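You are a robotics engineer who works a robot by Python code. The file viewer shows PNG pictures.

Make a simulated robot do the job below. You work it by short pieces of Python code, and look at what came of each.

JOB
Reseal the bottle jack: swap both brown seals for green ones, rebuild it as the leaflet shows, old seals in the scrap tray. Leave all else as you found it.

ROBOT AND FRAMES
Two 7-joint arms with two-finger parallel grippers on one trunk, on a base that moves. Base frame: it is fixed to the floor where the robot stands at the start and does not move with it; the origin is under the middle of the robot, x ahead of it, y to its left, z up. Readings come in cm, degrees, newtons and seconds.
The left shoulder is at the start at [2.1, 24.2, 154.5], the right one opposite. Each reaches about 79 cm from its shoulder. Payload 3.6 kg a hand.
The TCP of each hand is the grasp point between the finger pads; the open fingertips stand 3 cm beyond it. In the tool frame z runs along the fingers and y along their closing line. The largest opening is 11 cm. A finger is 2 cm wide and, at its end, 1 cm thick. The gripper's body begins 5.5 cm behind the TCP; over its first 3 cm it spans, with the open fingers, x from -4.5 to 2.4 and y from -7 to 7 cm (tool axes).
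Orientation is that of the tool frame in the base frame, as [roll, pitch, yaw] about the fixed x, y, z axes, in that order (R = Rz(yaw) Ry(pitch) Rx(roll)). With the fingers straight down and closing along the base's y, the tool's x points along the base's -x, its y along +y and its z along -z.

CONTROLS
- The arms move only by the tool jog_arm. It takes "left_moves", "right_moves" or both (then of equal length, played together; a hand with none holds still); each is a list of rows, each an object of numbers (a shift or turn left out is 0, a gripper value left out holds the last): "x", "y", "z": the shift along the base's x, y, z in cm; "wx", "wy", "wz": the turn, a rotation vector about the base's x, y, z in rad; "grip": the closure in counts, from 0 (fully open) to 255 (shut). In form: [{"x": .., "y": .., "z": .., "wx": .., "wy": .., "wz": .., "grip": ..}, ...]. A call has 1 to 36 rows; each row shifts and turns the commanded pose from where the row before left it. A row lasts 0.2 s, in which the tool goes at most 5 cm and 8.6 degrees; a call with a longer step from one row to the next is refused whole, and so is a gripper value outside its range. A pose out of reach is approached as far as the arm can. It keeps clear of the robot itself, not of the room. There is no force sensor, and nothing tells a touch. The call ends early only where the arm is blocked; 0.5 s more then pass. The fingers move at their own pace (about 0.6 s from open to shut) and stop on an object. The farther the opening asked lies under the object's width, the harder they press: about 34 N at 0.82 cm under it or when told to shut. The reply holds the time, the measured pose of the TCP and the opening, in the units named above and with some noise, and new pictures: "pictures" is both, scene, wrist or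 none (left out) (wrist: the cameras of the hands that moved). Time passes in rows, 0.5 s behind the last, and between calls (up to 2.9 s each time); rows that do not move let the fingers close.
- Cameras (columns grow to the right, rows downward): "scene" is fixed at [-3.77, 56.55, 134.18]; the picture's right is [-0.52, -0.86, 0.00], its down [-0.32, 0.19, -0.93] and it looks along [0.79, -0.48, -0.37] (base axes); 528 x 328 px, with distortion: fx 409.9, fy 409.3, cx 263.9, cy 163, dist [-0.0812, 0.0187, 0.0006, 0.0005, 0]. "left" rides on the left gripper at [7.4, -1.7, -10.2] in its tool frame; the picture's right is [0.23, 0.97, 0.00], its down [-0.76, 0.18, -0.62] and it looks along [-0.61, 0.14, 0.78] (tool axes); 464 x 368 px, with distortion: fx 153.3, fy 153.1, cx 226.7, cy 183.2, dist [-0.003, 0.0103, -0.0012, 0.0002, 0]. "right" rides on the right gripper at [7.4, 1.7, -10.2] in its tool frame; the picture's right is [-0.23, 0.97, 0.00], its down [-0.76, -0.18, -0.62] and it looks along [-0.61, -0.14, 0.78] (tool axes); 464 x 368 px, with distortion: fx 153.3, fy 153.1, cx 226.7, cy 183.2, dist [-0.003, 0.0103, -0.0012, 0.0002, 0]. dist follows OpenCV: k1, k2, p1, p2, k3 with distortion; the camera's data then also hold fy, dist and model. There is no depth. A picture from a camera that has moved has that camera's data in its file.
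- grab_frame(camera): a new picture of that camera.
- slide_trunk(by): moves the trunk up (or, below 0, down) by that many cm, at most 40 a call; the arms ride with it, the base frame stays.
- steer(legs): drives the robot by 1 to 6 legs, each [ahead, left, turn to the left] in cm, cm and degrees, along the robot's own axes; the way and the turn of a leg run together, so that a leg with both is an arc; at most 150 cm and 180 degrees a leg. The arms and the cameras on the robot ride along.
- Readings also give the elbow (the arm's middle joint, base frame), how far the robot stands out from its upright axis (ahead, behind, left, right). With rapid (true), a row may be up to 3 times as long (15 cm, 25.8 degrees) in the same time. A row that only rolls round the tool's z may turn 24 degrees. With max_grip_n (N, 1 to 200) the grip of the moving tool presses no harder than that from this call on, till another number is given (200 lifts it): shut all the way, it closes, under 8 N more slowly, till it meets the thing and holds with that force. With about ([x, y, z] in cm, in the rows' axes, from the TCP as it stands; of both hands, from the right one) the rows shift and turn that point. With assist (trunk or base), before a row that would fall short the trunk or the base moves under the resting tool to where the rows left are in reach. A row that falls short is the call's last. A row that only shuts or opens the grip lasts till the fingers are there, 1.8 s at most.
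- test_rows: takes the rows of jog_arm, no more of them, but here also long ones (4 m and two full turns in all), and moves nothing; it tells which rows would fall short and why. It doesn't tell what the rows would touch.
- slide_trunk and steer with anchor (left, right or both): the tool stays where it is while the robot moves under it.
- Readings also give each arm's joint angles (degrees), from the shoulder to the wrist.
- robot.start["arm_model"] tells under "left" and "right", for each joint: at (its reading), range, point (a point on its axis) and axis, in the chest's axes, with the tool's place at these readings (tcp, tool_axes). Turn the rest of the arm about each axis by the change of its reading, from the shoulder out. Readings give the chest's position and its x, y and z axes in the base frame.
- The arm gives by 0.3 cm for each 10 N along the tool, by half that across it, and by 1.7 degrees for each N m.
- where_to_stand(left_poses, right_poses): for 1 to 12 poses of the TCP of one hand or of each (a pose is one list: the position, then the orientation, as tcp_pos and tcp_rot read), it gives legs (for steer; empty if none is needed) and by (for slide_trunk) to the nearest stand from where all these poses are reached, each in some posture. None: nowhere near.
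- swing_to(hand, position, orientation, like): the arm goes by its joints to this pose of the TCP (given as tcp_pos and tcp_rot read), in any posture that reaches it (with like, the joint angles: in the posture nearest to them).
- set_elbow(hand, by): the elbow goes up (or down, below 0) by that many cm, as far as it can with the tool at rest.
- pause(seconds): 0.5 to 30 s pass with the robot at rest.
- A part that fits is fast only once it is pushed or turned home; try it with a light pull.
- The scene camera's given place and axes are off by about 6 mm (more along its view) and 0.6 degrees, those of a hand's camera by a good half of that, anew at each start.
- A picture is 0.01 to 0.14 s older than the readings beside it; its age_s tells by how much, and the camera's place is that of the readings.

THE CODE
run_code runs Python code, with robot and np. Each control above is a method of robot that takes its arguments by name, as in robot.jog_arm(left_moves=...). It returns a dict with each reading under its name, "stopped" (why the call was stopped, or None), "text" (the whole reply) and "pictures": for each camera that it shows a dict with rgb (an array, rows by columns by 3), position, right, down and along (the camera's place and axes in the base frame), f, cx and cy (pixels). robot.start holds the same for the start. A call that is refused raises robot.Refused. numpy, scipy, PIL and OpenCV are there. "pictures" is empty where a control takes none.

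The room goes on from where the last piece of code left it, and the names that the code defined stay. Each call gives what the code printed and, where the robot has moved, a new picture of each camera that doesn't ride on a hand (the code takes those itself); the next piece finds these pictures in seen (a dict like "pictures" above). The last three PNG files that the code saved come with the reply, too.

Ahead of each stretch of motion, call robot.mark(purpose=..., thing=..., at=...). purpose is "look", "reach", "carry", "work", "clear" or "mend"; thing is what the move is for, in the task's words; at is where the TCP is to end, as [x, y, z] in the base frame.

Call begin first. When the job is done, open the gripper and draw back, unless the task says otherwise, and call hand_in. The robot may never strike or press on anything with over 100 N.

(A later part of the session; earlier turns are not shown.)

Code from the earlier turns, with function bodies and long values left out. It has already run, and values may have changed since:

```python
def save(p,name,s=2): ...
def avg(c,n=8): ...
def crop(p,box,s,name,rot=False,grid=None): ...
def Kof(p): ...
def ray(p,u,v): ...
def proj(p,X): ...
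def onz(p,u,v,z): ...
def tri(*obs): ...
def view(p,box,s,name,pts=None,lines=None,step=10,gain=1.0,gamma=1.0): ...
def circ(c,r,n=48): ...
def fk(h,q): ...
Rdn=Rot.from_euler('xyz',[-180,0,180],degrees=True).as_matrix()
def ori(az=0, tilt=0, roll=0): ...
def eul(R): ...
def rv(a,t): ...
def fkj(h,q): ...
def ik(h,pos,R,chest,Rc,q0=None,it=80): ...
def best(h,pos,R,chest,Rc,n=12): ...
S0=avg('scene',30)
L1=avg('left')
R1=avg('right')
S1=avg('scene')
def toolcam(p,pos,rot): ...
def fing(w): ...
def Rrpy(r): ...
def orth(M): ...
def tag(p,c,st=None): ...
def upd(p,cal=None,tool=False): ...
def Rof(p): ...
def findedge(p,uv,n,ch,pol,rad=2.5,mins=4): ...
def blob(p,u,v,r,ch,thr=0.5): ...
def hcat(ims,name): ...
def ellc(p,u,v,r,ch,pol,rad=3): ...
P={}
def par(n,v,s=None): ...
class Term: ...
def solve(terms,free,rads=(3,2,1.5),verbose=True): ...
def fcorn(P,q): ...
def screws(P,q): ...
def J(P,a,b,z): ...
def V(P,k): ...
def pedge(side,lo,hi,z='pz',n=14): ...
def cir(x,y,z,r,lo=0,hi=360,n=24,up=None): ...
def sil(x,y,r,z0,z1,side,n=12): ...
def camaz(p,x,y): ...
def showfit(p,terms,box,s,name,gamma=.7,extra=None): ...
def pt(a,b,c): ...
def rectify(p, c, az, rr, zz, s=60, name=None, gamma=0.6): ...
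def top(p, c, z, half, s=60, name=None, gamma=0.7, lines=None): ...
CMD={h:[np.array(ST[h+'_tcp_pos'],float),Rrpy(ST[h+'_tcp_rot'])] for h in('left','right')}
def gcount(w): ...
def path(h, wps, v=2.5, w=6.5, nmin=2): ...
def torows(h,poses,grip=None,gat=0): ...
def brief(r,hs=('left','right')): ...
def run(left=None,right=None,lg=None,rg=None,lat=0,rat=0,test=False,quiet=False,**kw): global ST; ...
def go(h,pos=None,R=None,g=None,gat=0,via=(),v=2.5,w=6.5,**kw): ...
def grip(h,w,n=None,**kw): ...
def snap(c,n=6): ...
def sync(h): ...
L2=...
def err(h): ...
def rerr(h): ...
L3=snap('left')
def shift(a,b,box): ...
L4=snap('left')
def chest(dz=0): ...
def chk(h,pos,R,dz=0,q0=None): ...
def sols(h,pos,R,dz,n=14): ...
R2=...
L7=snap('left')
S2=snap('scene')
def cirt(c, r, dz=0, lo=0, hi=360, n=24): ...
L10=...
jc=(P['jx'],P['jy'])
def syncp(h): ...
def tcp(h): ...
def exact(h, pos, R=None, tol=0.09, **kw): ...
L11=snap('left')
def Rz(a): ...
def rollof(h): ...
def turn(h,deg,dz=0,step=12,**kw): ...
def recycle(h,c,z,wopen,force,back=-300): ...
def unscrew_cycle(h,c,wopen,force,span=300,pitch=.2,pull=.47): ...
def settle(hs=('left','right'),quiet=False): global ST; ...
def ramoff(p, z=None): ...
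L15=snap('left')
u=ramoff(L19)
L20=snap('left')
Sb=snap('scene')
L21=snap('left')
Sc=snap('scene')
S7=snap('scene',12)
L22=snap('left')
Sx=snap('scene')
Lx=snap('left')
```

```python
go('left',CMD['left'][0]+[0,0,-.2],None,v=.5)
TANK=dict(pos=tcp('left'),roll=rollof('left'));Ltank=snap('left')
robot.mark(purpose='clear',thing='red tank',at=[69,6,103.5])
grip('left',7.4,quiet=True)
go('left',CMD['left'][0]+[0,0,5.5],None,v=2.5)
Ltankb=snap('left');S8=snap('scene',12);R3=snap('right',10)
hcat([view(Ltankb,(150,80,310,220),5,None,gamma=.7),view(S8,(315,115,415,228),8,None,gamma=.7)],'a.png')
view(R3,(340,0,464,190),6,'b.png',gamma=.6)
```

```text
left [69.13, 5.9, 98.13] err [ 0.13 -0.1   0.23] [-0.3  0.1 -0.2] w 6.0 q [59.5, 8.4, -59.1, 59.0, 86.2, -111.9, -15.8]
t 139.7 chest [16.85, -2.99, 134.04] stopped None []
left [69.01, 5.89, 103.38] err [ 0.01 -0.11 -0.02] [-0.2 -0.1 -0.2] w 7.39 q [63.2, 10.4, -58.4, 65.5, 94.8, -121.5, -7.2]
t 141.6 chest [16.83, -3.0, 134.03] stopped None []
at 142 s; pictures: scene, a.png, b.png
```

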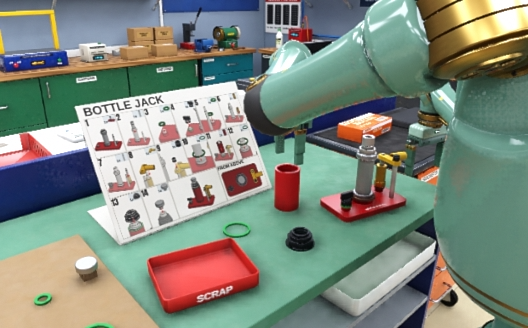

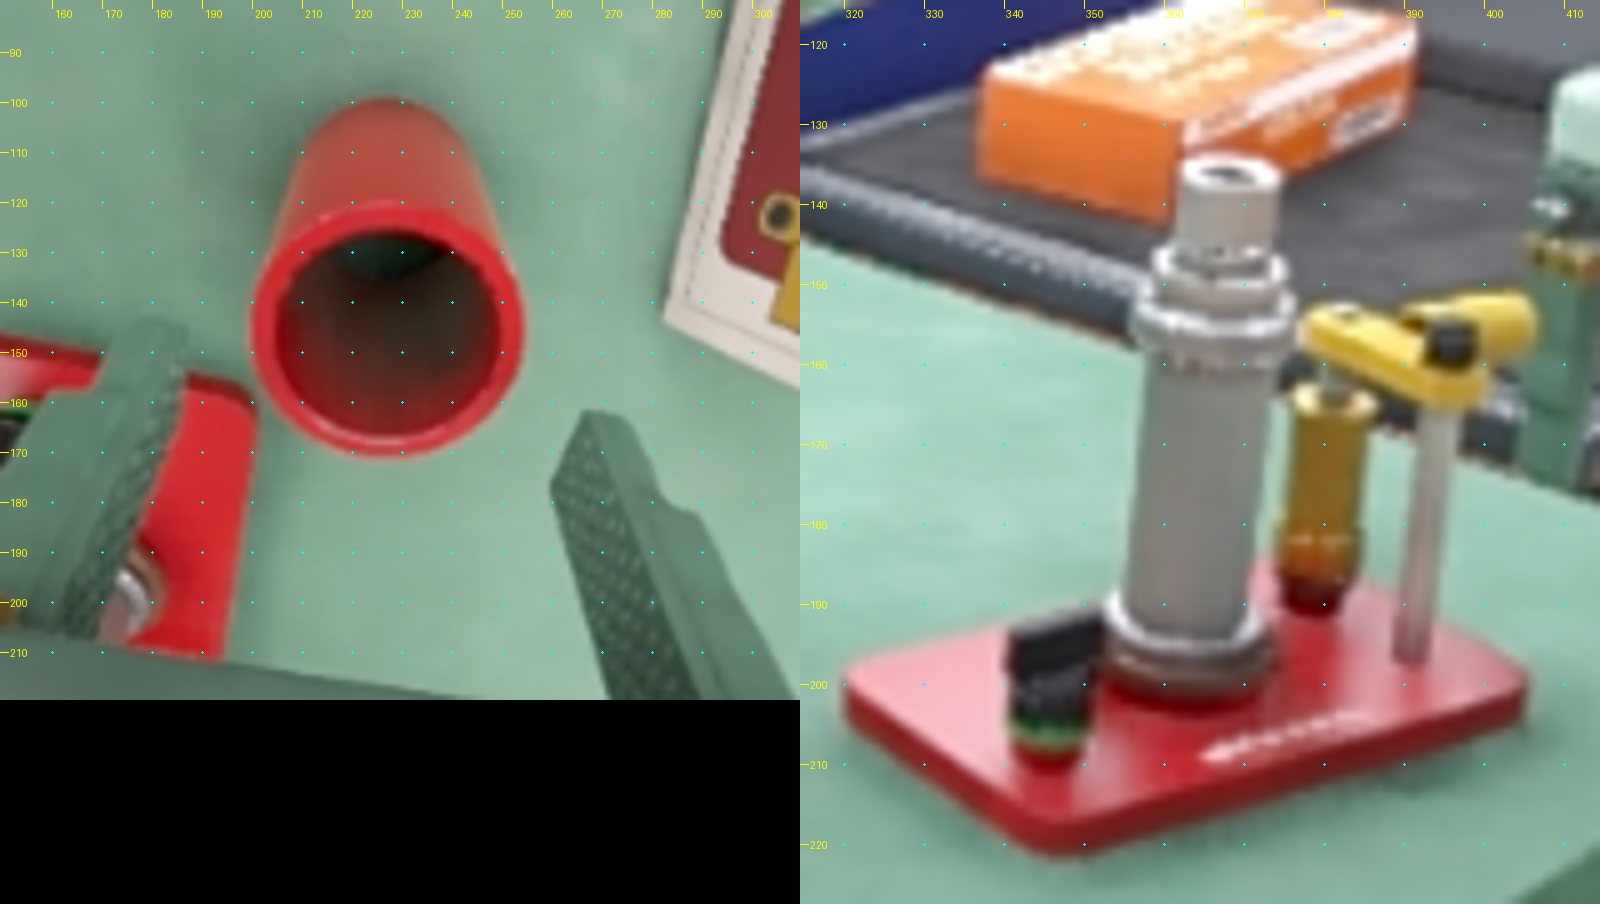

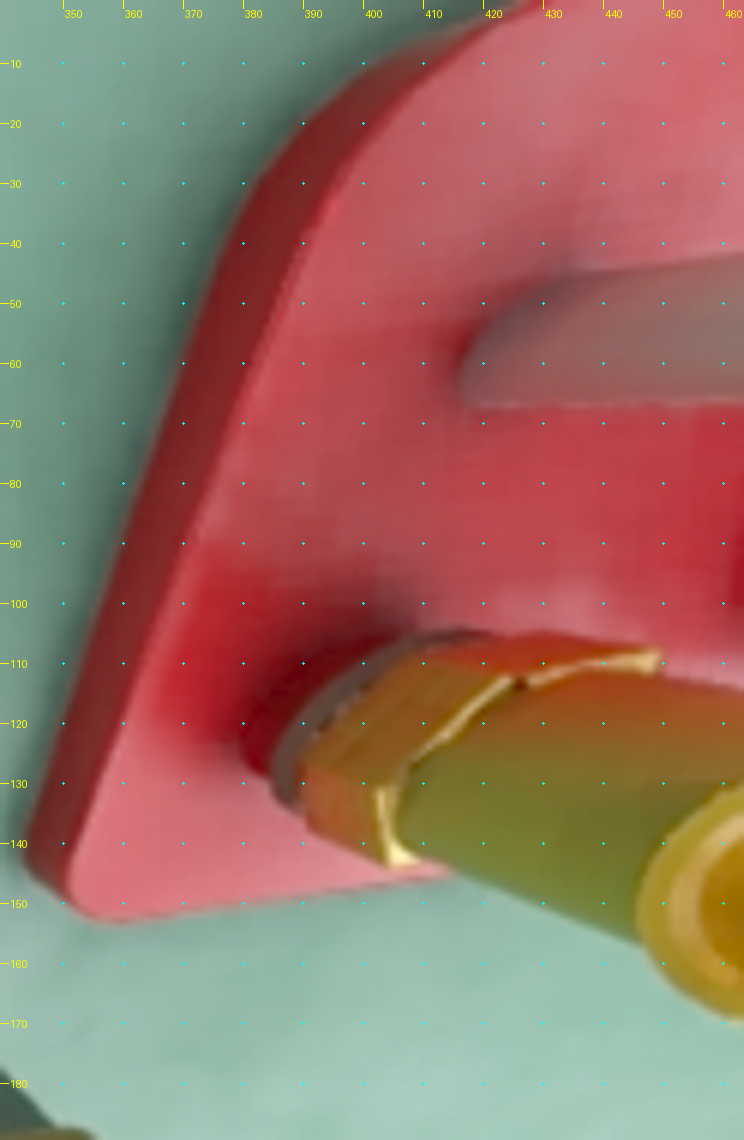

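```python
def box(x0,x1,y0,y1,z0,z1,p,R):
    c=np.array([[x0,y0,z0],[x1,y0,z0],[x1,y1,z0],[x0,y1,z0],[x0,y0,z0],[x0,y0,z1],[x1,y0,z1],[x1,y0,z0],[x1,y0,z1],[x1,y1,z1],[x1,y1,z0],[x1,y1,z1],[x0,y1,z1],[x0,y1,z0],[x0,y1,z1],[x0,y0,z1]])
    return c@R.T+p
def gl(p,R): return [box(-4.5,2.4,-7,7,-8.5,-5.5,p,R),circ(p+R@[7.4,-1.7,-10.2],.5)]
for p in(S0,S2,Sc,S7,Sb):upd(p)
a=view(S0,(340,30,470,180),6,None,lines=gl(np.array(robot.start['left_tcp_pos']),Rdn))
b=view(S2,(10,130,140,280),6,None,lines=gl(L7['tp'],L7['tR']))
hcat([a,b],'a.png')
a=view(Sb,(310,50,430,190),6,None,lines=gl(L20['tp'],L20['tR']))
b=view(Sx,(230,40,350,200),6,None,lines=gl(Ltank['tp'],Ltank['tR']))
hcat([a,b],'b.png')
view(L10,(0,130,200,300),6,'c.png')
```

```text
at 142 s; pictures: a.png, b.png, c.png
```

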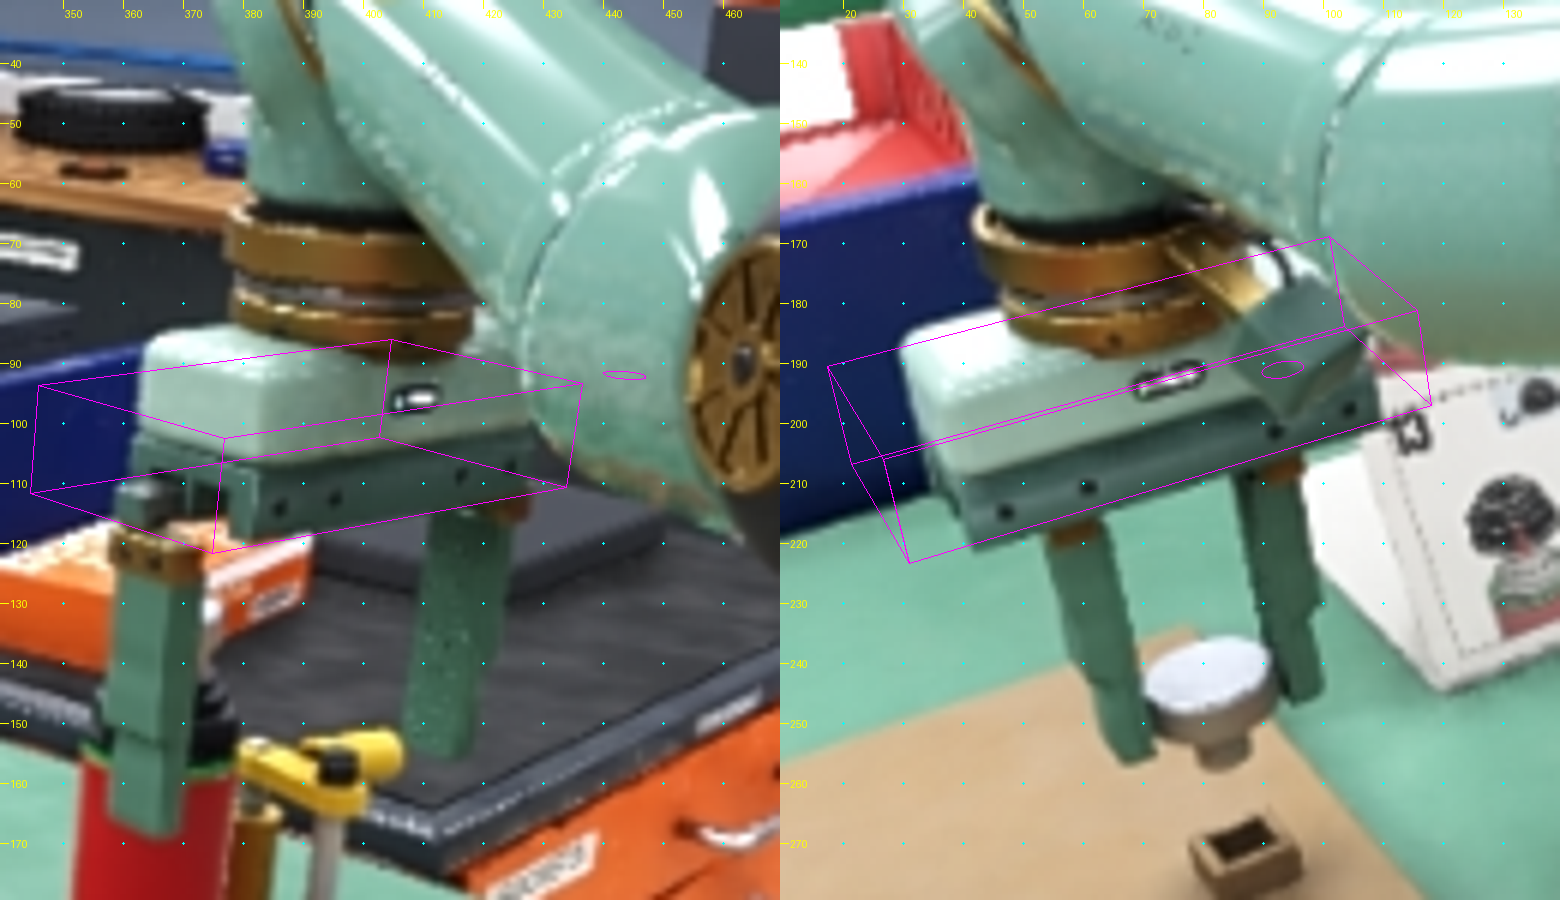

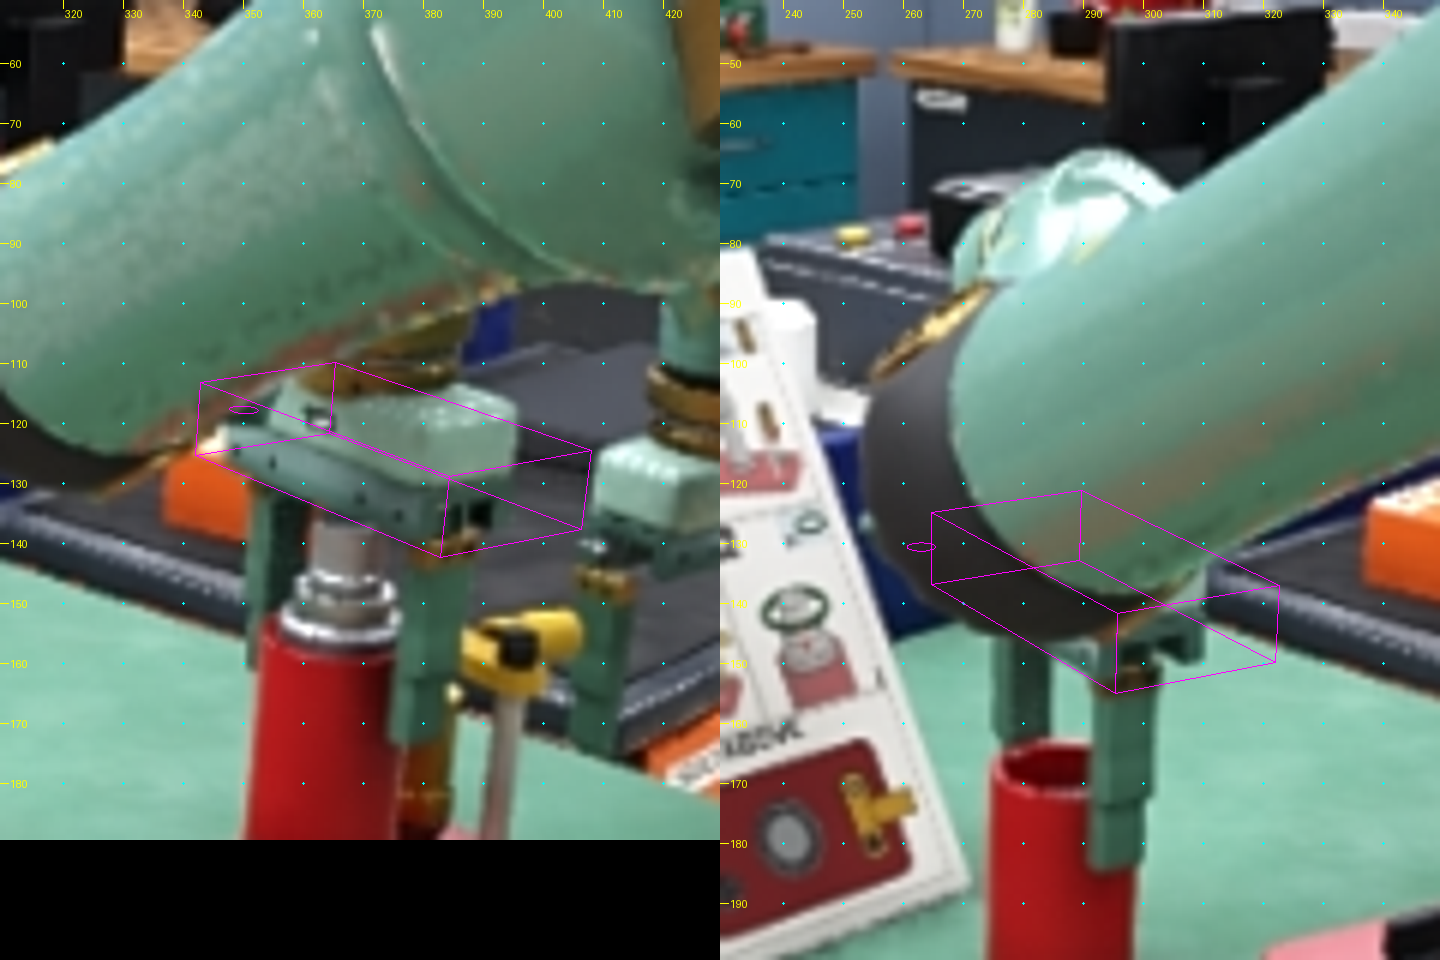

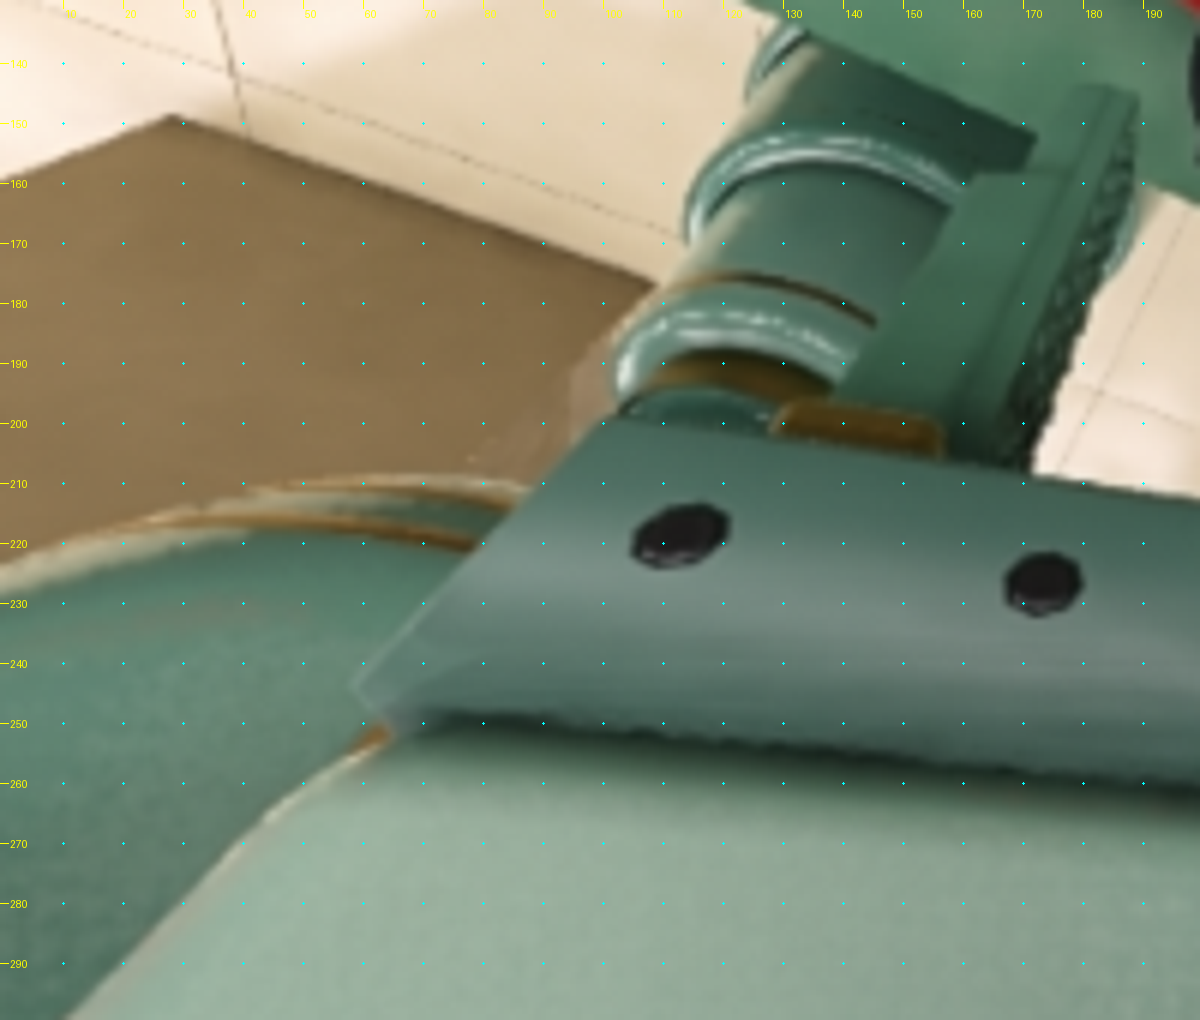

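```python
for p in(L1,L2,L4,L10,L3,R1,R2,S8,L15,L11):upd(p)
print('wing inner',tri((L2,255.8,93.3),(L10,188.5,110.5),(L1,192,122)),'wing outer',tri((L2,276.5,87.7),(L10,168.5,93.3),(L1,210,126)))
tl=upd(L1,tool=True);tr=upd(R1,tool=True)
def onx(p,u,v,x): o,d=ray(p,u,v);return (o+d*(x-o[0])/d[0]).round(2)
print([onx(tr,u,v,1) for u,v in[(291,137.5),(297,141),(305,151.3),(314,151.3),(325,164),(348,187.5)]])
print([onx(tr,u,v,1.25) for u,v in[(351,187.5),(367,202),(329,189)]])
print([onx(tr,u,v,2.24) for u,v in[(339,192),(372,229),(365,237),(113,222),(88,262)]])
pc=(P['px'],P['py'])
hcat([rectify(S8,pc,camaz(S8,*pc),(-2.5,2.5),(88,101),70),rectify(S8,(P['cx'],P['cy']),camaz(S8,P['cx'],P['cy']),(-2.5,3.5),(88,101),70),rectify(S8,jc,camaz(S8,*jc),(-4,4),(87,94),70)],'a.png')
hcat([top(R2,pc,91.9,2.5,110,gamma=.6),top(L11,pc,91.9,2.5,110,gamma=.6),top(L3,pc,91.9,2.5,110,gamma=.6)],'b.png')
```

```text
wing inner (array([57.99, -4.53, 94.16]), [0.07, 0.01, 0.06]) wing outer (array([58.1 , -1.33, 94.  ]), [0.08, 0.11, 0.04])
[array([1.  , 6.22, 3.03]), array([1.  , 6.44, 2.14]), array([1.  , 6.38, 0.25]), array([1.  , 6.92, 0.01]), array([ 1.  ,  6.86, -1.76]), array([ 1.  ,  6.88, -4.14])]
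[array([ 1.25,  6.8 , -4.41]), array([ 1.25,  6.86, -5.43]), array([ 1.25,  5.84, -4.28])]
[array([ 2.24,  5.47, -5.51]), array([ 2.24,  5.5 , -7.32]), array([ 2.24,  5.14, -7.57]), array([ 2.24, -5.59, -5.26]), array([ 2.24, -5.35, -7.36])]
at 142 s; pictures: a.png, b.png
```

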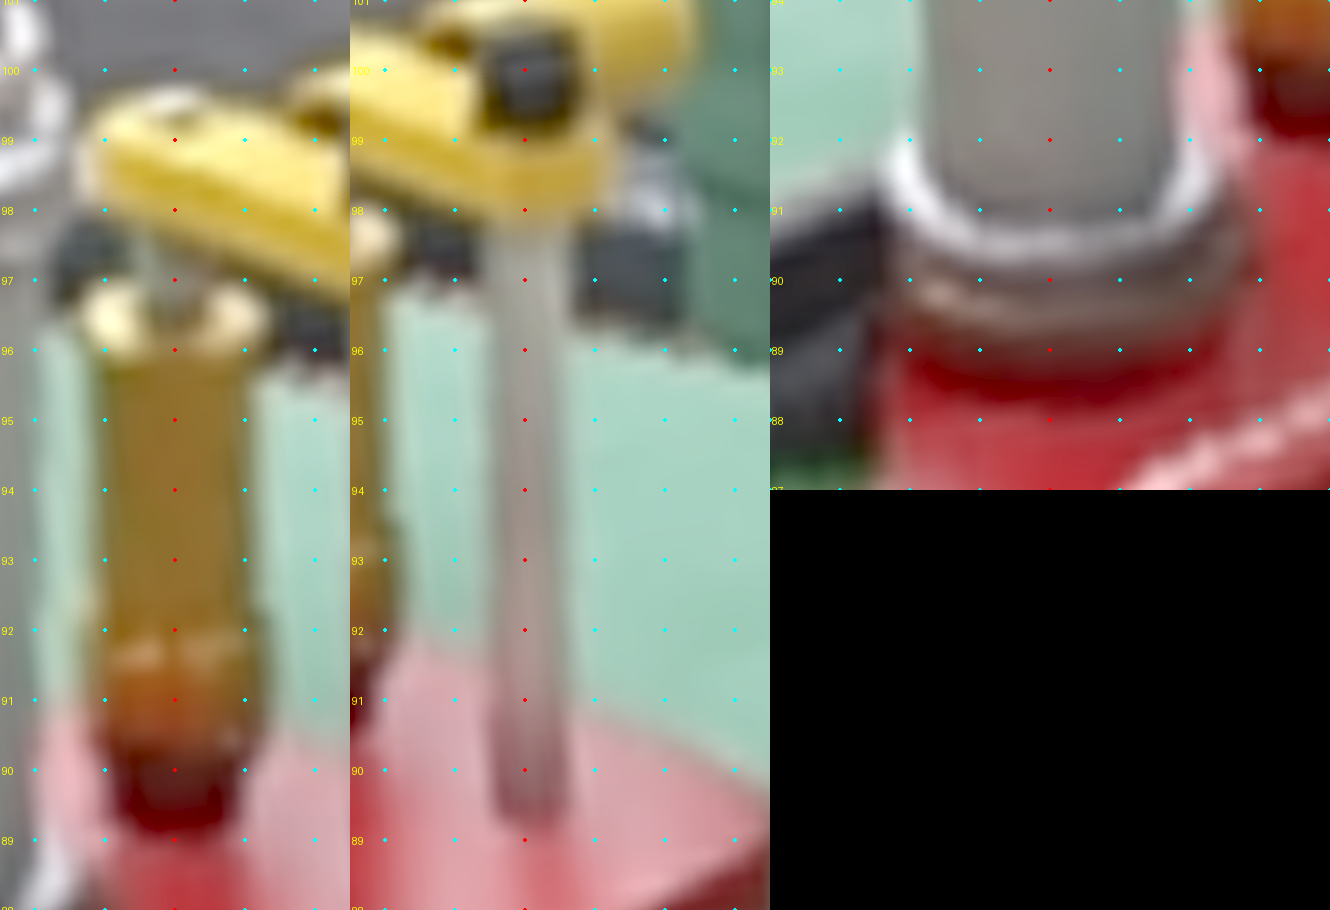

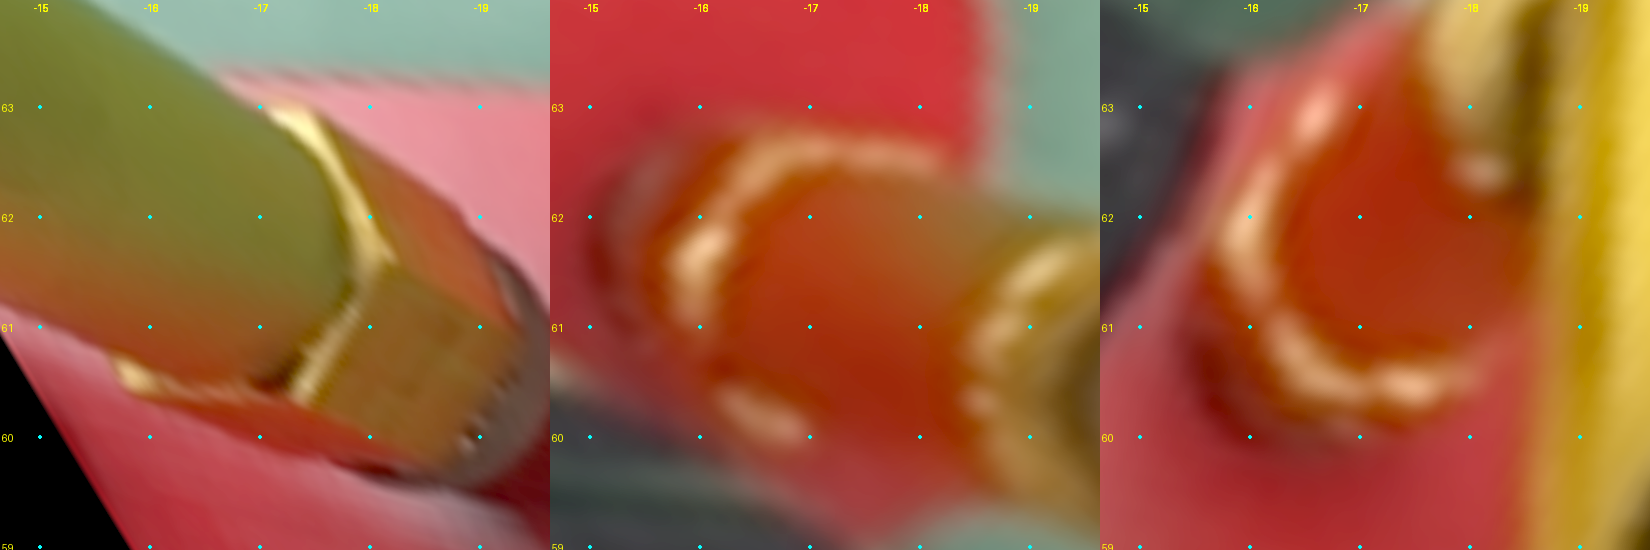

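```python
def boxpts(x0,x1,y0,y1,z0,z1,s=.35):
    g=lambda a,b:np.linspace(a,b,max(2,int(np.ceil(abs(b-a)/s))+1))
    X,Y,Z=np.meshgrid(g(x0,x1),g(y0,y1),g(z0,z1),indexing='ij');m=np.zeros(X.shape,bool);m[[0,-1]]=1;m[:,[0,-1]]=1;m[:,:,[0,-1]]=1
    return np.c_[X[m],Y[m],Z[m]]
def gmodel(h,w,bulge=True):
    G={};s=-1 if h=='left' else 1
    G['fing']=np.vstack([boxpts(-1,1,k*w/2,k*(w/2+1),0,3,.25) for k in(-1,1)]+[boxpts(-1.1,1.1,k*w/2,k*(w/2+1.45),-4.3,.2,.25) for k in(-1,1)]+[boxpts(-1.3,1.3,k*w/2,k*(w/2+1.5),-6.8,-4.3) for k in(-1,1)])
    G['rail']=np.vstack([boxpts(-2.3,2.3,-5.55,5.55,-7.5,-5.4),boxpts(-2.5,2.5,-5.5,5.5,-10.6,-7.5)])
    if bulge: G['bulge']=boxpts(-4.5,-2.3,-3,3,-10.6,-5.5)
    G['cam']=boxpts(6.3,10,s*1.7-2.2,s*1.7+2.2,-14,-9,.6)
    t=np.linspace(0,6.28,24);G['wrist']=np.array([[4*np.cos(a),4*np.sin(a),z] for a in t for z in np.arange(-22,-10.6,1)])
    return G
OBS={'ram':(*jc,1.4,102.8,105.62),'thr':(*jc,1.92,91.5,102.85),'head':(*jc,2.37,100.2,101.55),'foot':(*jc,2.37,89.4,91.55),
 'post':(P['cx'],P['cy'],.6,89.4,99.9),'cap':(P['cx'],P['cy'],.8,99.1,100.5),'sock1':(P['cx'],P['cy'],1.2,97.9,99.15),'sock2':(*pc,1.2,97.9,99.15),'sock3':(59.3,-17,1.2,97.9,99.15),'tube1':(59.2,-19,1.1,98,100.3),'tube2':(59.1,-21.3,1.1,98,100.3),
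 'barrel':(*pc,1.35,89.4,96.5),'plunger':(*pc,.6,96.5,99.55),'valve':(58.05,-2.93,1.35,89.4,92.6),'wing1':(57.99,-4.25,.4,92,94.15),'wing2':(58.05,-2.93,.4,92,94.15),'wing3':(58.1,-1.6,.4,92,94.15),
 'tank':(69,5.9,3,88,98.2),'nut':(54,13,3,88,91.2)}
def clear(h,pos,R,w,skip=(),bulge=True,obs=None,k=3):
    out=[]
    for gn,pts in gmodel(h,w,bulge).items():
        X=pts@R.T+pos
        for n,(x,y,r,z0,z1) in (obs or OBS).items():
            if n in skip: continue
            dr=np.hypot(X[:,0]-x,X[:,1]-y)-r;dz=np.maximum(z0-X[:,2],X[:,2]-z1)
            d=np.where((dr<0)&(dz<0),np.maximum(dr,dz),np.hypot(np.maximum(dr,0),np.maximum(dz,0)));out.append((round(float(d.min()),2),gn,n))
        onp=(abs(X[:,0]-jc[0])<6)&(X[:,1]>-20.5)&(X[:,1]<-.3)
        if 'floor' not in skip or gn!='fing': out.append((round(float((X[:,2]-np.where(onp,89.4,88)).min()),2),gn,'floor'))
    return sorted(out)[:k]
def tcpfor(pt,R,off): return np.array(pt)-R@np.array(off)
for az in(-6,0,4):
  for tilt in(45,52):
    R=ori(az,tilt,-180)
    for z in(90.4,99,107):
        pos=tcpfor([*jc,z],R,[0,0,2.2])
        print(az,tilt,z,clear('left',pos,R,6.8,skip=('foot',),k=4),chk('left',pos,R,q0=[25,-16,-71,75,1,-82,-100])[:2])
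```

```text
-6 45 90.4 [(-0.27, 'fing', 'floor'), (-0.23, 'cam', 'ram'), (0.11, 'fing', 'wing1'), (0.48, 'fing', 'valve')] (array([ 22.4,  -3.1, -61.4,  83.6,   2.1, -84.5, -95. ]), 0.0)
-6 45 99 [(1.03, 'fing', 'head'), (1.34, 'fing', 'sock1'), (1.48, 'fing', 'thr'), (1.59, 'fing', 'sock3')] (array([  21.4,   -6.6,  -54.8,   97. ,    8.7, -100.4, -101. ]), 0.0)
-6 45 107 [(2.01, 'fing', 'ram'), (3.24, 'fing', 'thr'), (4.3, 'fing', 'head'), (5.86, 'fing', 'cap')] (array([  22.1,  -13.9,  -48.9,  105.1,   13.4, -115.1, -105.4]), 0.0)
-6 52 90.4 [(-0.28, 'fing', 'floor'), (0.11, 'fing', 'wing1'), (0.48, 'fing', 'valve'), (1.27, 'cam', 'ram')] (array([ 22.2,  -1.3, -65.6,  83. ,  -6.9, -80.2, -89.2]), 0.0)
-6 52 99 [(1.03, 'fing', 'head'), (1.28, 'fing', 'sock1'), (1.48, 'fing', 'thr'), (1.59, 'fing', 'sock3')] (array([ 21.5,  -3.3, -59.7,  97.5,   1.1, -94.7, -97. ]), 0.0)
-6 52 107 [(2.0, 'fing', 'ram'), (3.23, 'fing', 'thr'), (4.29, 'fing', 'head'), (5.89, 'fing', 'cap')] (array([  22.1,   -9.4,  -54. ,  106.6,    7. , -108.2, -103. ]), 0.0)
0 45 90.4 [(-0.27, 'fing', 'floor'), (-0.23, 'cam', 'ram'), (0.33, 'fing', 'wing1'), (0.7, 'fing', 'valve')] (array([ 21.3,  -6.7, -59.6,  80.5,  -1.3, -87.9, -90.1]), 0.0)
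0 45 99 [(1.03, 'fing', 'head'), (1.17, 'fing', 'sock1'), (1.4, 'fing', 'cap'), (1.48, 'fing', 'thr')] (array([  20.3,  -10.2,  -53.8,   94.2,    4.5, -103.2,  -96.3]), 0.01)
0 45 107 [(2.01, 'fing', 'ram'), (3.24, 'fing', 'thr'), (4.3, 'fing', 'head'), (5.99, 'fing', 'cap')] (array([  21.2,  -17.2,  -48.6,  102.2,    8.3, -116.8, -101. ]), 0.0)
0 52 90.4 [(-0.28, 'fing', 'floor'), (0.33, 'fing', 'wing1'), (0.7, 'fing', 'valve'), (1.27, 'cam', 'ram')] (array([ 20.9,  -5.2, -63.8,  79.6,  -9.8, -84.4, -84.4]), 0.01)
0 52 99 [(1.03, 'fing', 'head'), (1.07, 'fing', 'sock1'), (1.4, 'fing', 'cap'), (1.48, 'fing', 'thr')] (array([ 20.2,  -7.2, -58.6,  94.3,  -2.8, -98.2, -92.4]), 0.0)
0 52 107 [(2.0, 'fing', 'ram'), (3.23, 'fing', 'thr'), (4.29, 'fing', 'head'), (6.04, 'fing', 'cap')] (array([  21.1,  -13. ,  -53.7,  103.4,    2.2, -110.9,  -98.6]), 0.0)
4 45 90.4 [(-0.27, 'fing', 'floor'), (-0.23, 'cam', 'ram'), (0.39, 'rail', 'sock1'), (0.45, 'fing', 'wing1')] (array([ 20.6,  -9.2, -58.3,  78.2,  -3.5, -90. , -86.7]), 0.01)
4 45 99 [(1.03, 'fing', 'head'), (1.15, 'fing', 'sock1'), (1.19, 'fing', 'cap'), (1.41, 'fing', 'sock3')] (array([  19.7,  -12.6,  -53. ,   92. ,    1.8, -104.9,  -93.1]), 0.0)
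4 45 107 [(2.01, 'fing', 'ram'), (3.24, 'fing', 'thr'), (4.3, 'fing', 'head'), (6.1, 'fing', 'cap')] (array([  20.7,  -19.4,  -48.3,  100.1,    5.1, -117.9,  -98. ]), 0.0)
4 52 90.4 [(-0.28, 'fing', 'floor'), (0.45, 'fing', 'wing1'), (0.81, 'fing', 'valve'), (1.17, 'rail', 'sock1')] (array([ 20.3,  -7.8, -62.4,  77. , -11.7, -86.9, -81.2]), 0.01)
4 52 99 [(1.01, 'fing', 'sock1'), (1.03, 'fing', 'head'), (1.19, 'fing', 'cap'), (1.35, 'fing', 'sock3')] (array([  19.6,   -9.8,  -57.7,   91.9,   -5.3, -100.4,  -89.4]), 0.01)
4 52 107 [(2.0, 'fing', 'ram'), (3.23, 'fing', 'thr'), (4.29, 'fing', 'head'), (6.16, 'fing', 'cap')] (array([  20.5,  -15.5,  -53.3,  101. ,   -0.9, -112.5,  -95.6]), 0.0)
at 142 s; pictures: none, as the robot has not moved
```

```python
RR=ori(2,52,-180);OFF=np.array([-.4,0,2.5])
g0=tcpfor([*jc,90.4],RR,OFF);print(g0)
ps=path('left',[([57,3,110],ori(0,22,-135)),([49.5,-8.5,102],RR),(g0+[-5,0,5.5],RR),(g0+[-1.5,0,4.5],RR)],v=3,w=7)
def pathclear(h,ps,w,skip=(),**kw):
    c=[(clear(h,p,R,w,skip,k=1,**kw)[0],i) for i,(p,R) in enumerate(ps)];return sorted(c)[:3]
print(pathclear('left',ps,7))
t=run(left=ps,test=True)
if 'every row' in t:
    robot.mark(purpose='reach',thing='brown tank seal',at=g0.tolist())
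    run(left=ps,lg=6.8,lat=2,quiet=True);settle()
    L23=snap('left');S9=snap('scene');Rx=snap('right')
    view(L23,(130,40,330,240),5,'a.png',gamma=.7,lines=[circ([*jc,90.65],3),circ([*jc,91.5],2.35),circ([*jc,101.5],2.35)])
    view(S9,(310,100,450,240),6,'b.png',lines=gl(L23['tp'],L23['tR']))
```

```text
[58.14445294 -9.89294298 92.25435799]
[((0.7, 'fing', 'wing1'), 19), ((0.96, 'fing', 'sock1'), 18), ((1.88, 'fing', 'sock1'), 17)]
20 rows: left hand would fall short: row 15, 16 (row 15: the arm would meet the robot's body; short by 0.4 cm and 1.0 degrees; another posture of the arm reaches the last pose; with assist the robot looks for a place from which the rows are in reach)
at 142 s; pictures: scene
```

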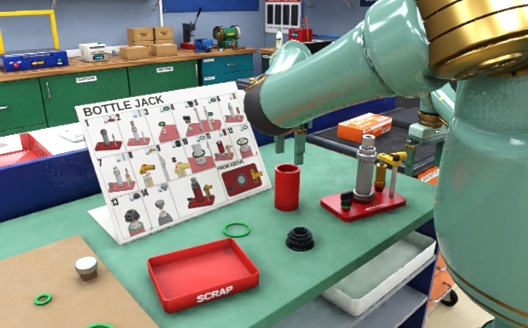

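```python
ps=path('left',[([58,3,108],ori(0,22,-135)),([53,-5,104],ori(2,45,-170)),([53,-9.9,100.5],RR),(g0+[-1.5,0,4.5],RR)],v=3,w=7)
print(pathclear('left',ps,7))
t=run(left=ps,test=True)
run(left=ps+path('left',[(g0,RR)])[-1:]+[(g0+[0,0,8],RR),(g0+[0,0,17],RR)],test=True)
if 'every row' in t:
    robot.mark(purpose='reach',thing='brown tank seal',at=g0.tolist())
    run(left=ps,lg=6.8,lat=2,quiet=True);settle()
    L23=snap('left');S9=snap('scene');Rx=snap('right')
    view(L23,(130,40,330,240),5,'a.png',gamma=.7,lines=[circ([*jc,90.65],3),circ([*jc,91.5],2.35),circ([*jc,101.5],2.35)])
    view(S9,(310,100,450,240),6,'b.png',lines=gl(L23['tp'],L23['tR']))
```

```text
[((0.7, 'fing', 'wing1'), 19), ((0.88, 'fing', 'sock1'), 18), ((1.24, 'fing', 'head'), 14)]
20 rows: every row is in reach
23 rows: every row is in reach
left [56.73, -10.08, 96.91] err [ 0.09 -0.19  0.16] [ 0.4  0.2 -0. ] w 6.82 q [60.7, -2.2, -107.1, 90.1, 43.9, -112.3, -35.0]
right [61.17, -33.5, 94.65] err [ 0.03 -0.08 -0.22] [0. 0. 0.] w 11.03 q [27.2, -5.0, 17.2, 87.8, 112.6, 141.8, 106.7]
t 146.6 chest [16.82, -3.0, 134.05] stopped None []
at 147 s; pictures: scene, a.png, b.png
```

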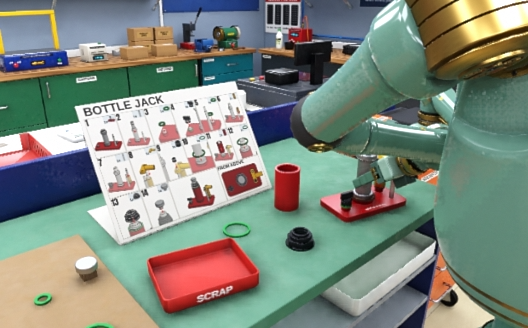

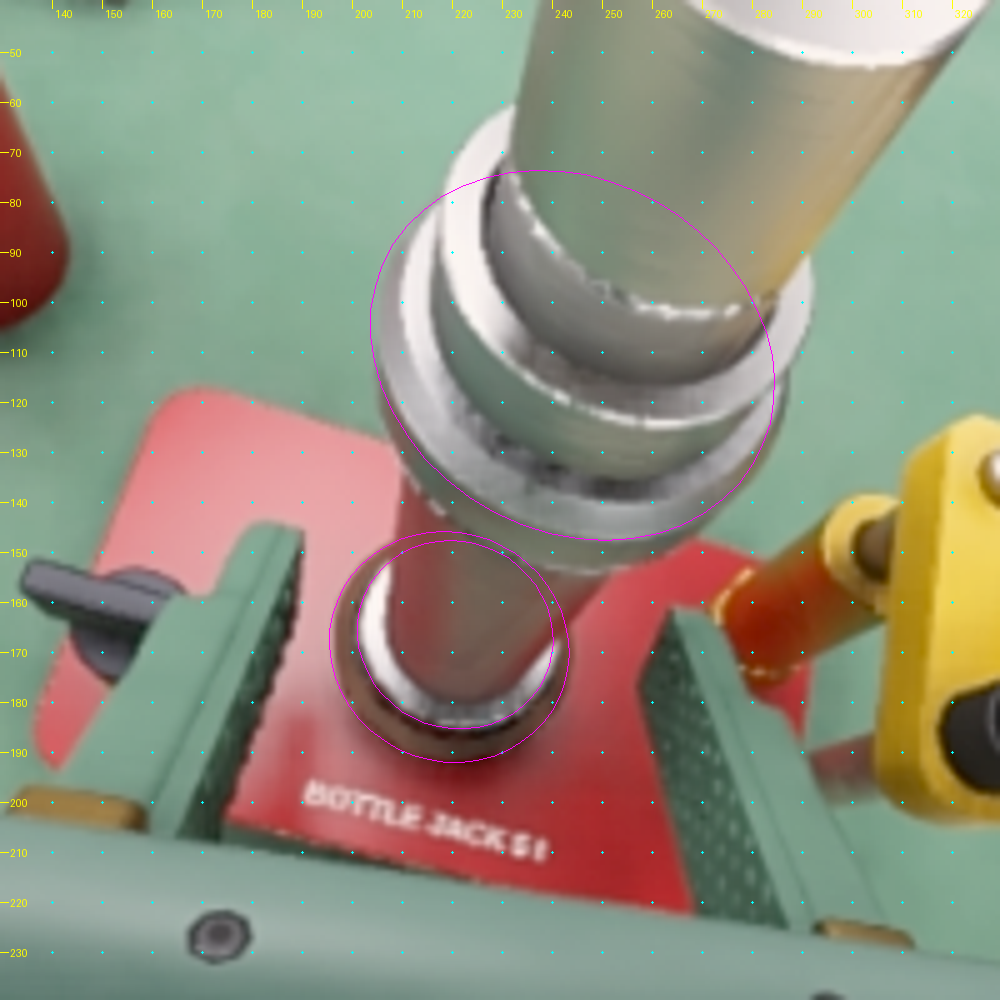

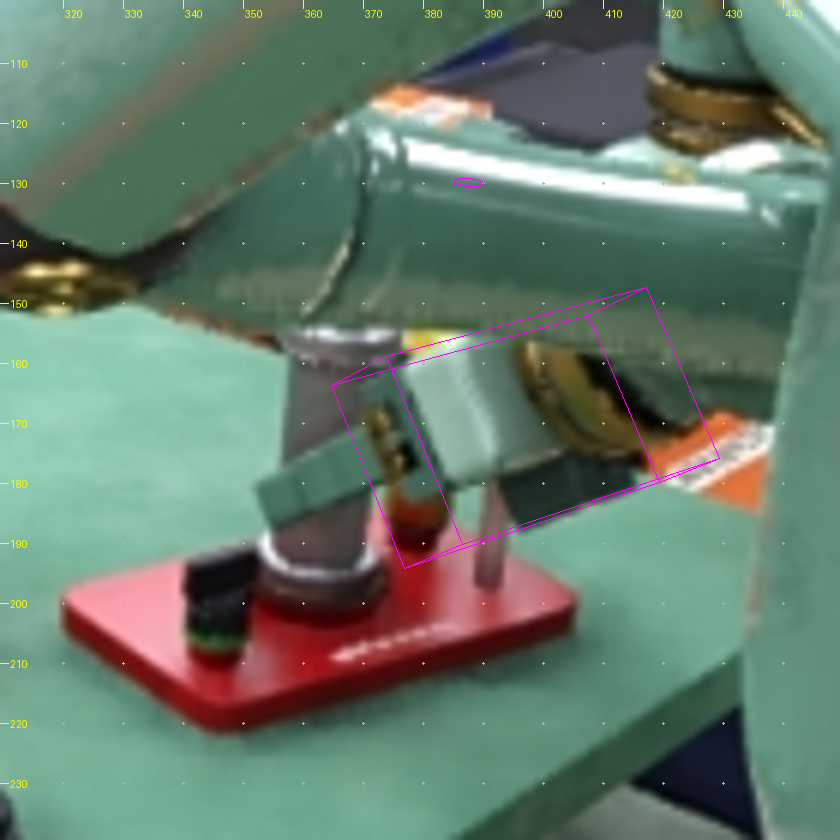

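```python
syncp('left');go('left',g0+[0,-.06,0],None,v=1.5,quiet=True);settle(('left',))
L24=snap('left');S9=snap('scene')
def padlines(p,w=None):
    w=p['w'] if w is None else w
    return [np.array([[1,s*w/2,0],[1,s*w/2,3],[-1,s*w/2,3],[-1,s*w/2,0]])@p['tR'].T+p['tp'] for s in(-1,1)]
hcat([view(L24,(170,110,290,215),8,None,gamma=.7,lines=[circ([*jc,90.65],3),circ([*jc,91.5],2.35)]),view(S9,(335,165,395,215),13,None,gamma=.7,lines=padlines(L24)+[circ([*jc,90.4],3)])],'a.png')
```

```text
left [58.3, -9.96, 92.24] err [ 0.16 -0.01 -0.01] [ 0.  -0.1 -0.2] w 6.82 q [58.8, -4.6, -111.7, 79.5, 37.3, -100.7, -36.8]
t 148.4 chest [16.8, -2.97, 134.01] stopped None []
at 148 s; pictures: scene, a.png
```

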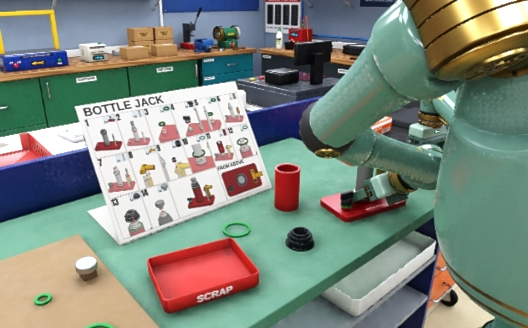

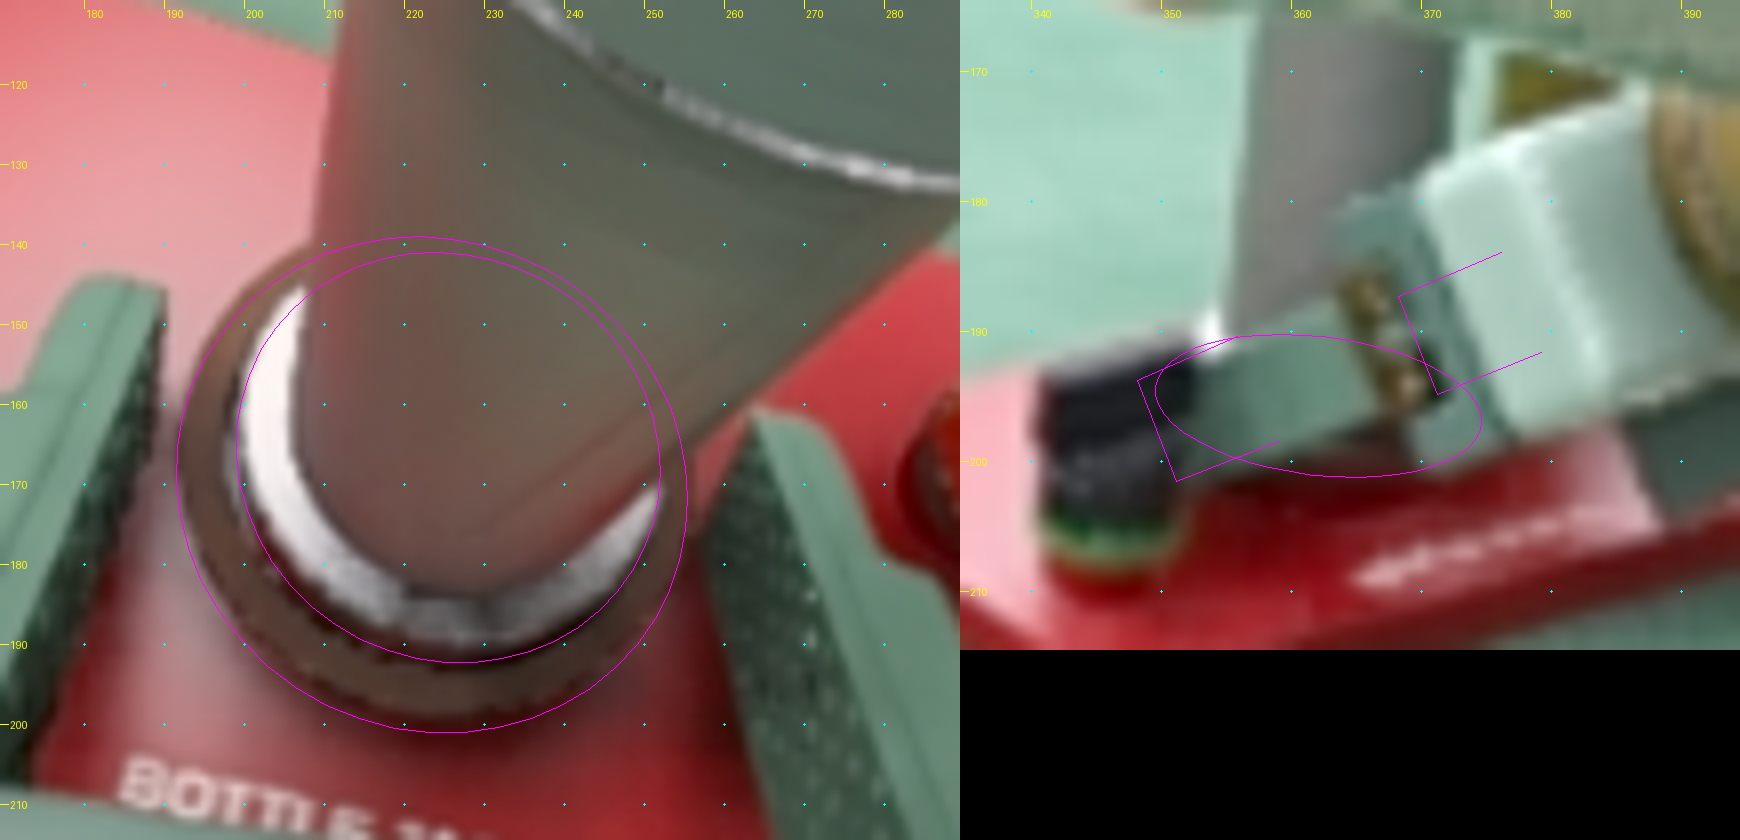

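```python
grip('left',0,25)
L25=snap('left')
robot.mark(purpose='carry',thing='brown tank seal',at=[53,35,93])
go('left',CMD['left'][0]+[0,0,2.2],None,v=.7)
L26=snap('left');S9=snap('scene')
hcat([view(L25,(170,120,290,215),7,None,gamma=.7),view(L26,(170,120,290,215),7,None,gamma=.7)],'a.png');view(S9,(335,160,395,215),13,'b.png',gamma=.7)
```

```text
left [58.23, -9.94, 92.24] err [ 0.09  0.01 -0.01] [-0.1 -0.  -0.2] w 5.88 q [58.7, -4.6, -111.7, 79.5, 37.2, -100.9, -36.6]
t 149.7 chest [16.79, -2.96, 134.01] stopped None []
left [58.09, -9.84, 94.42] err [-0.05  0.11 -0.03] [-0.   0.1 -0.1] w 5.88 q [60.8, -3.5, -110.2, 83.8, 40.6, -104.5, -36.3]
t 151.0 chest [16.85, -2.98, 133.99] stopped None []
at 151 s; pictures: scene, a.png, b.png
```

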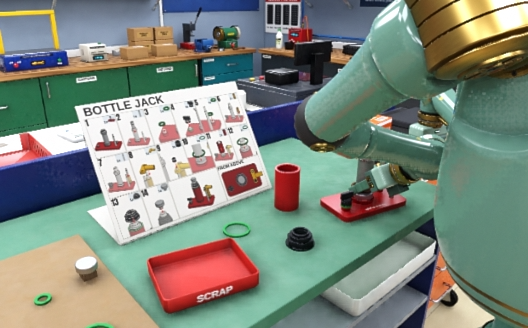

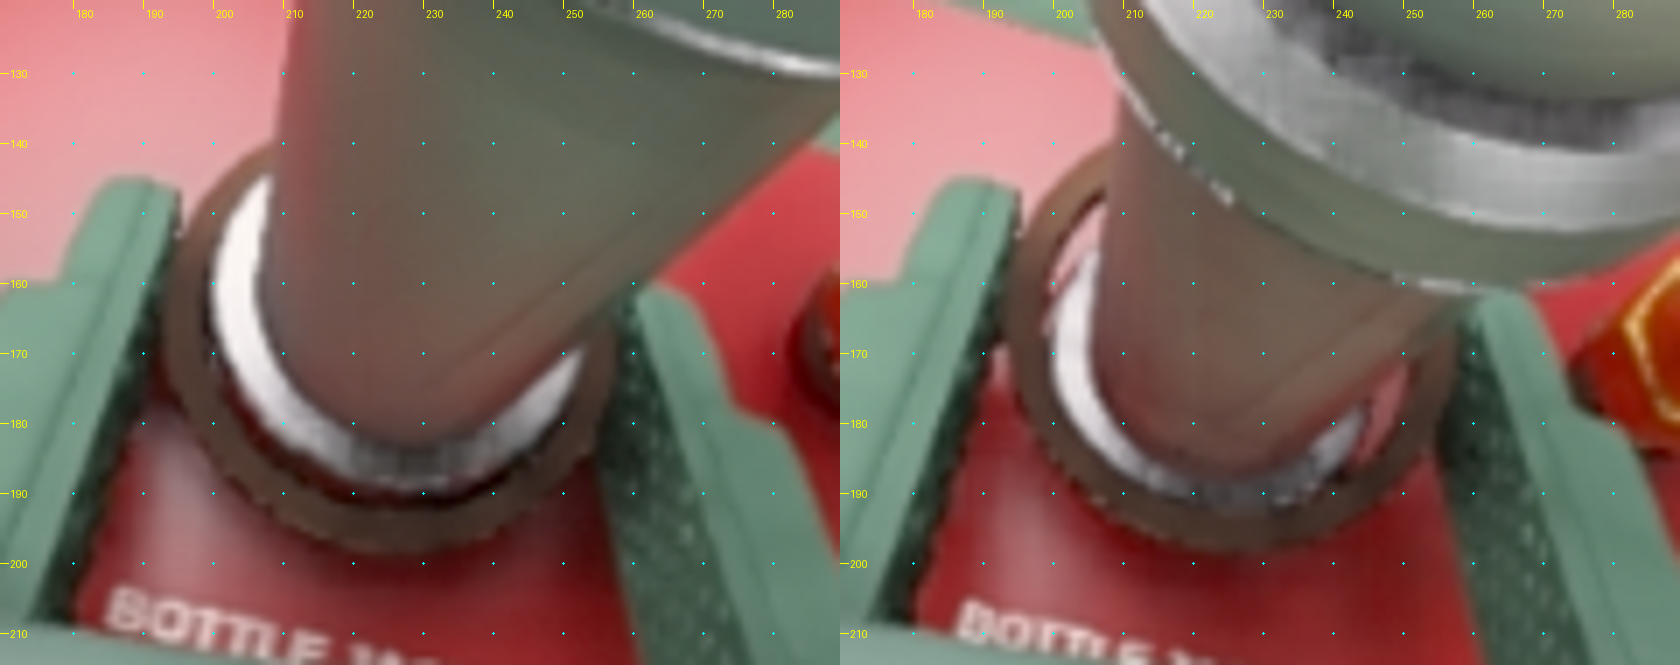

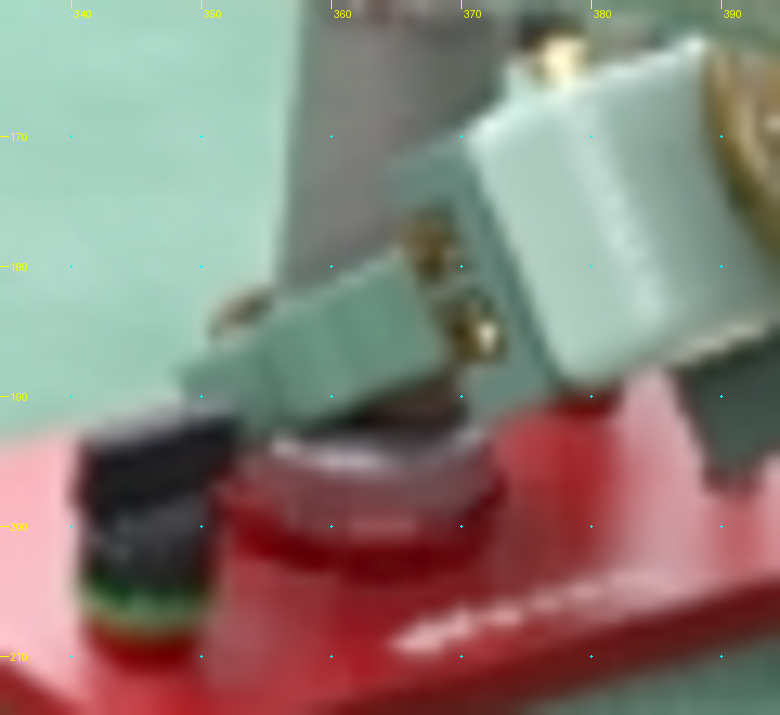

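```python
go('left',CMD['left'][0]+[0,0,6.7],None,v=1.8)
L27=snap('left')
def toolpt(p,X): return p['tR'].T@(np.array(X)-p['tp'])
rc=L27['tp']+L27['tR']@toolpt(L24,[jc[0]+.15,jc[1],90.65])
view(L27,(160,110,300,230),8,'a.png',gamma=.7,lines=[circ(rc,2.95),circ([*jc,101.5],2.35),circ([*jc,105.62],1.39)]);print(rc)
```

```text
left [58.13, -9.83, 100.98] err [-0.01  0.12 -0.17] [-0.   0.1 -0.1] w 5.88 q [64.0, -0.7, -102.5, 94.4, 48.4, -116.0, -36.9]
t 152.5 chest [16.84, -2.98, 133.99] stopped None []
[59.84138296 -9.69997208 99.38400467]
at 152 s; pictures: scene, a.png
```

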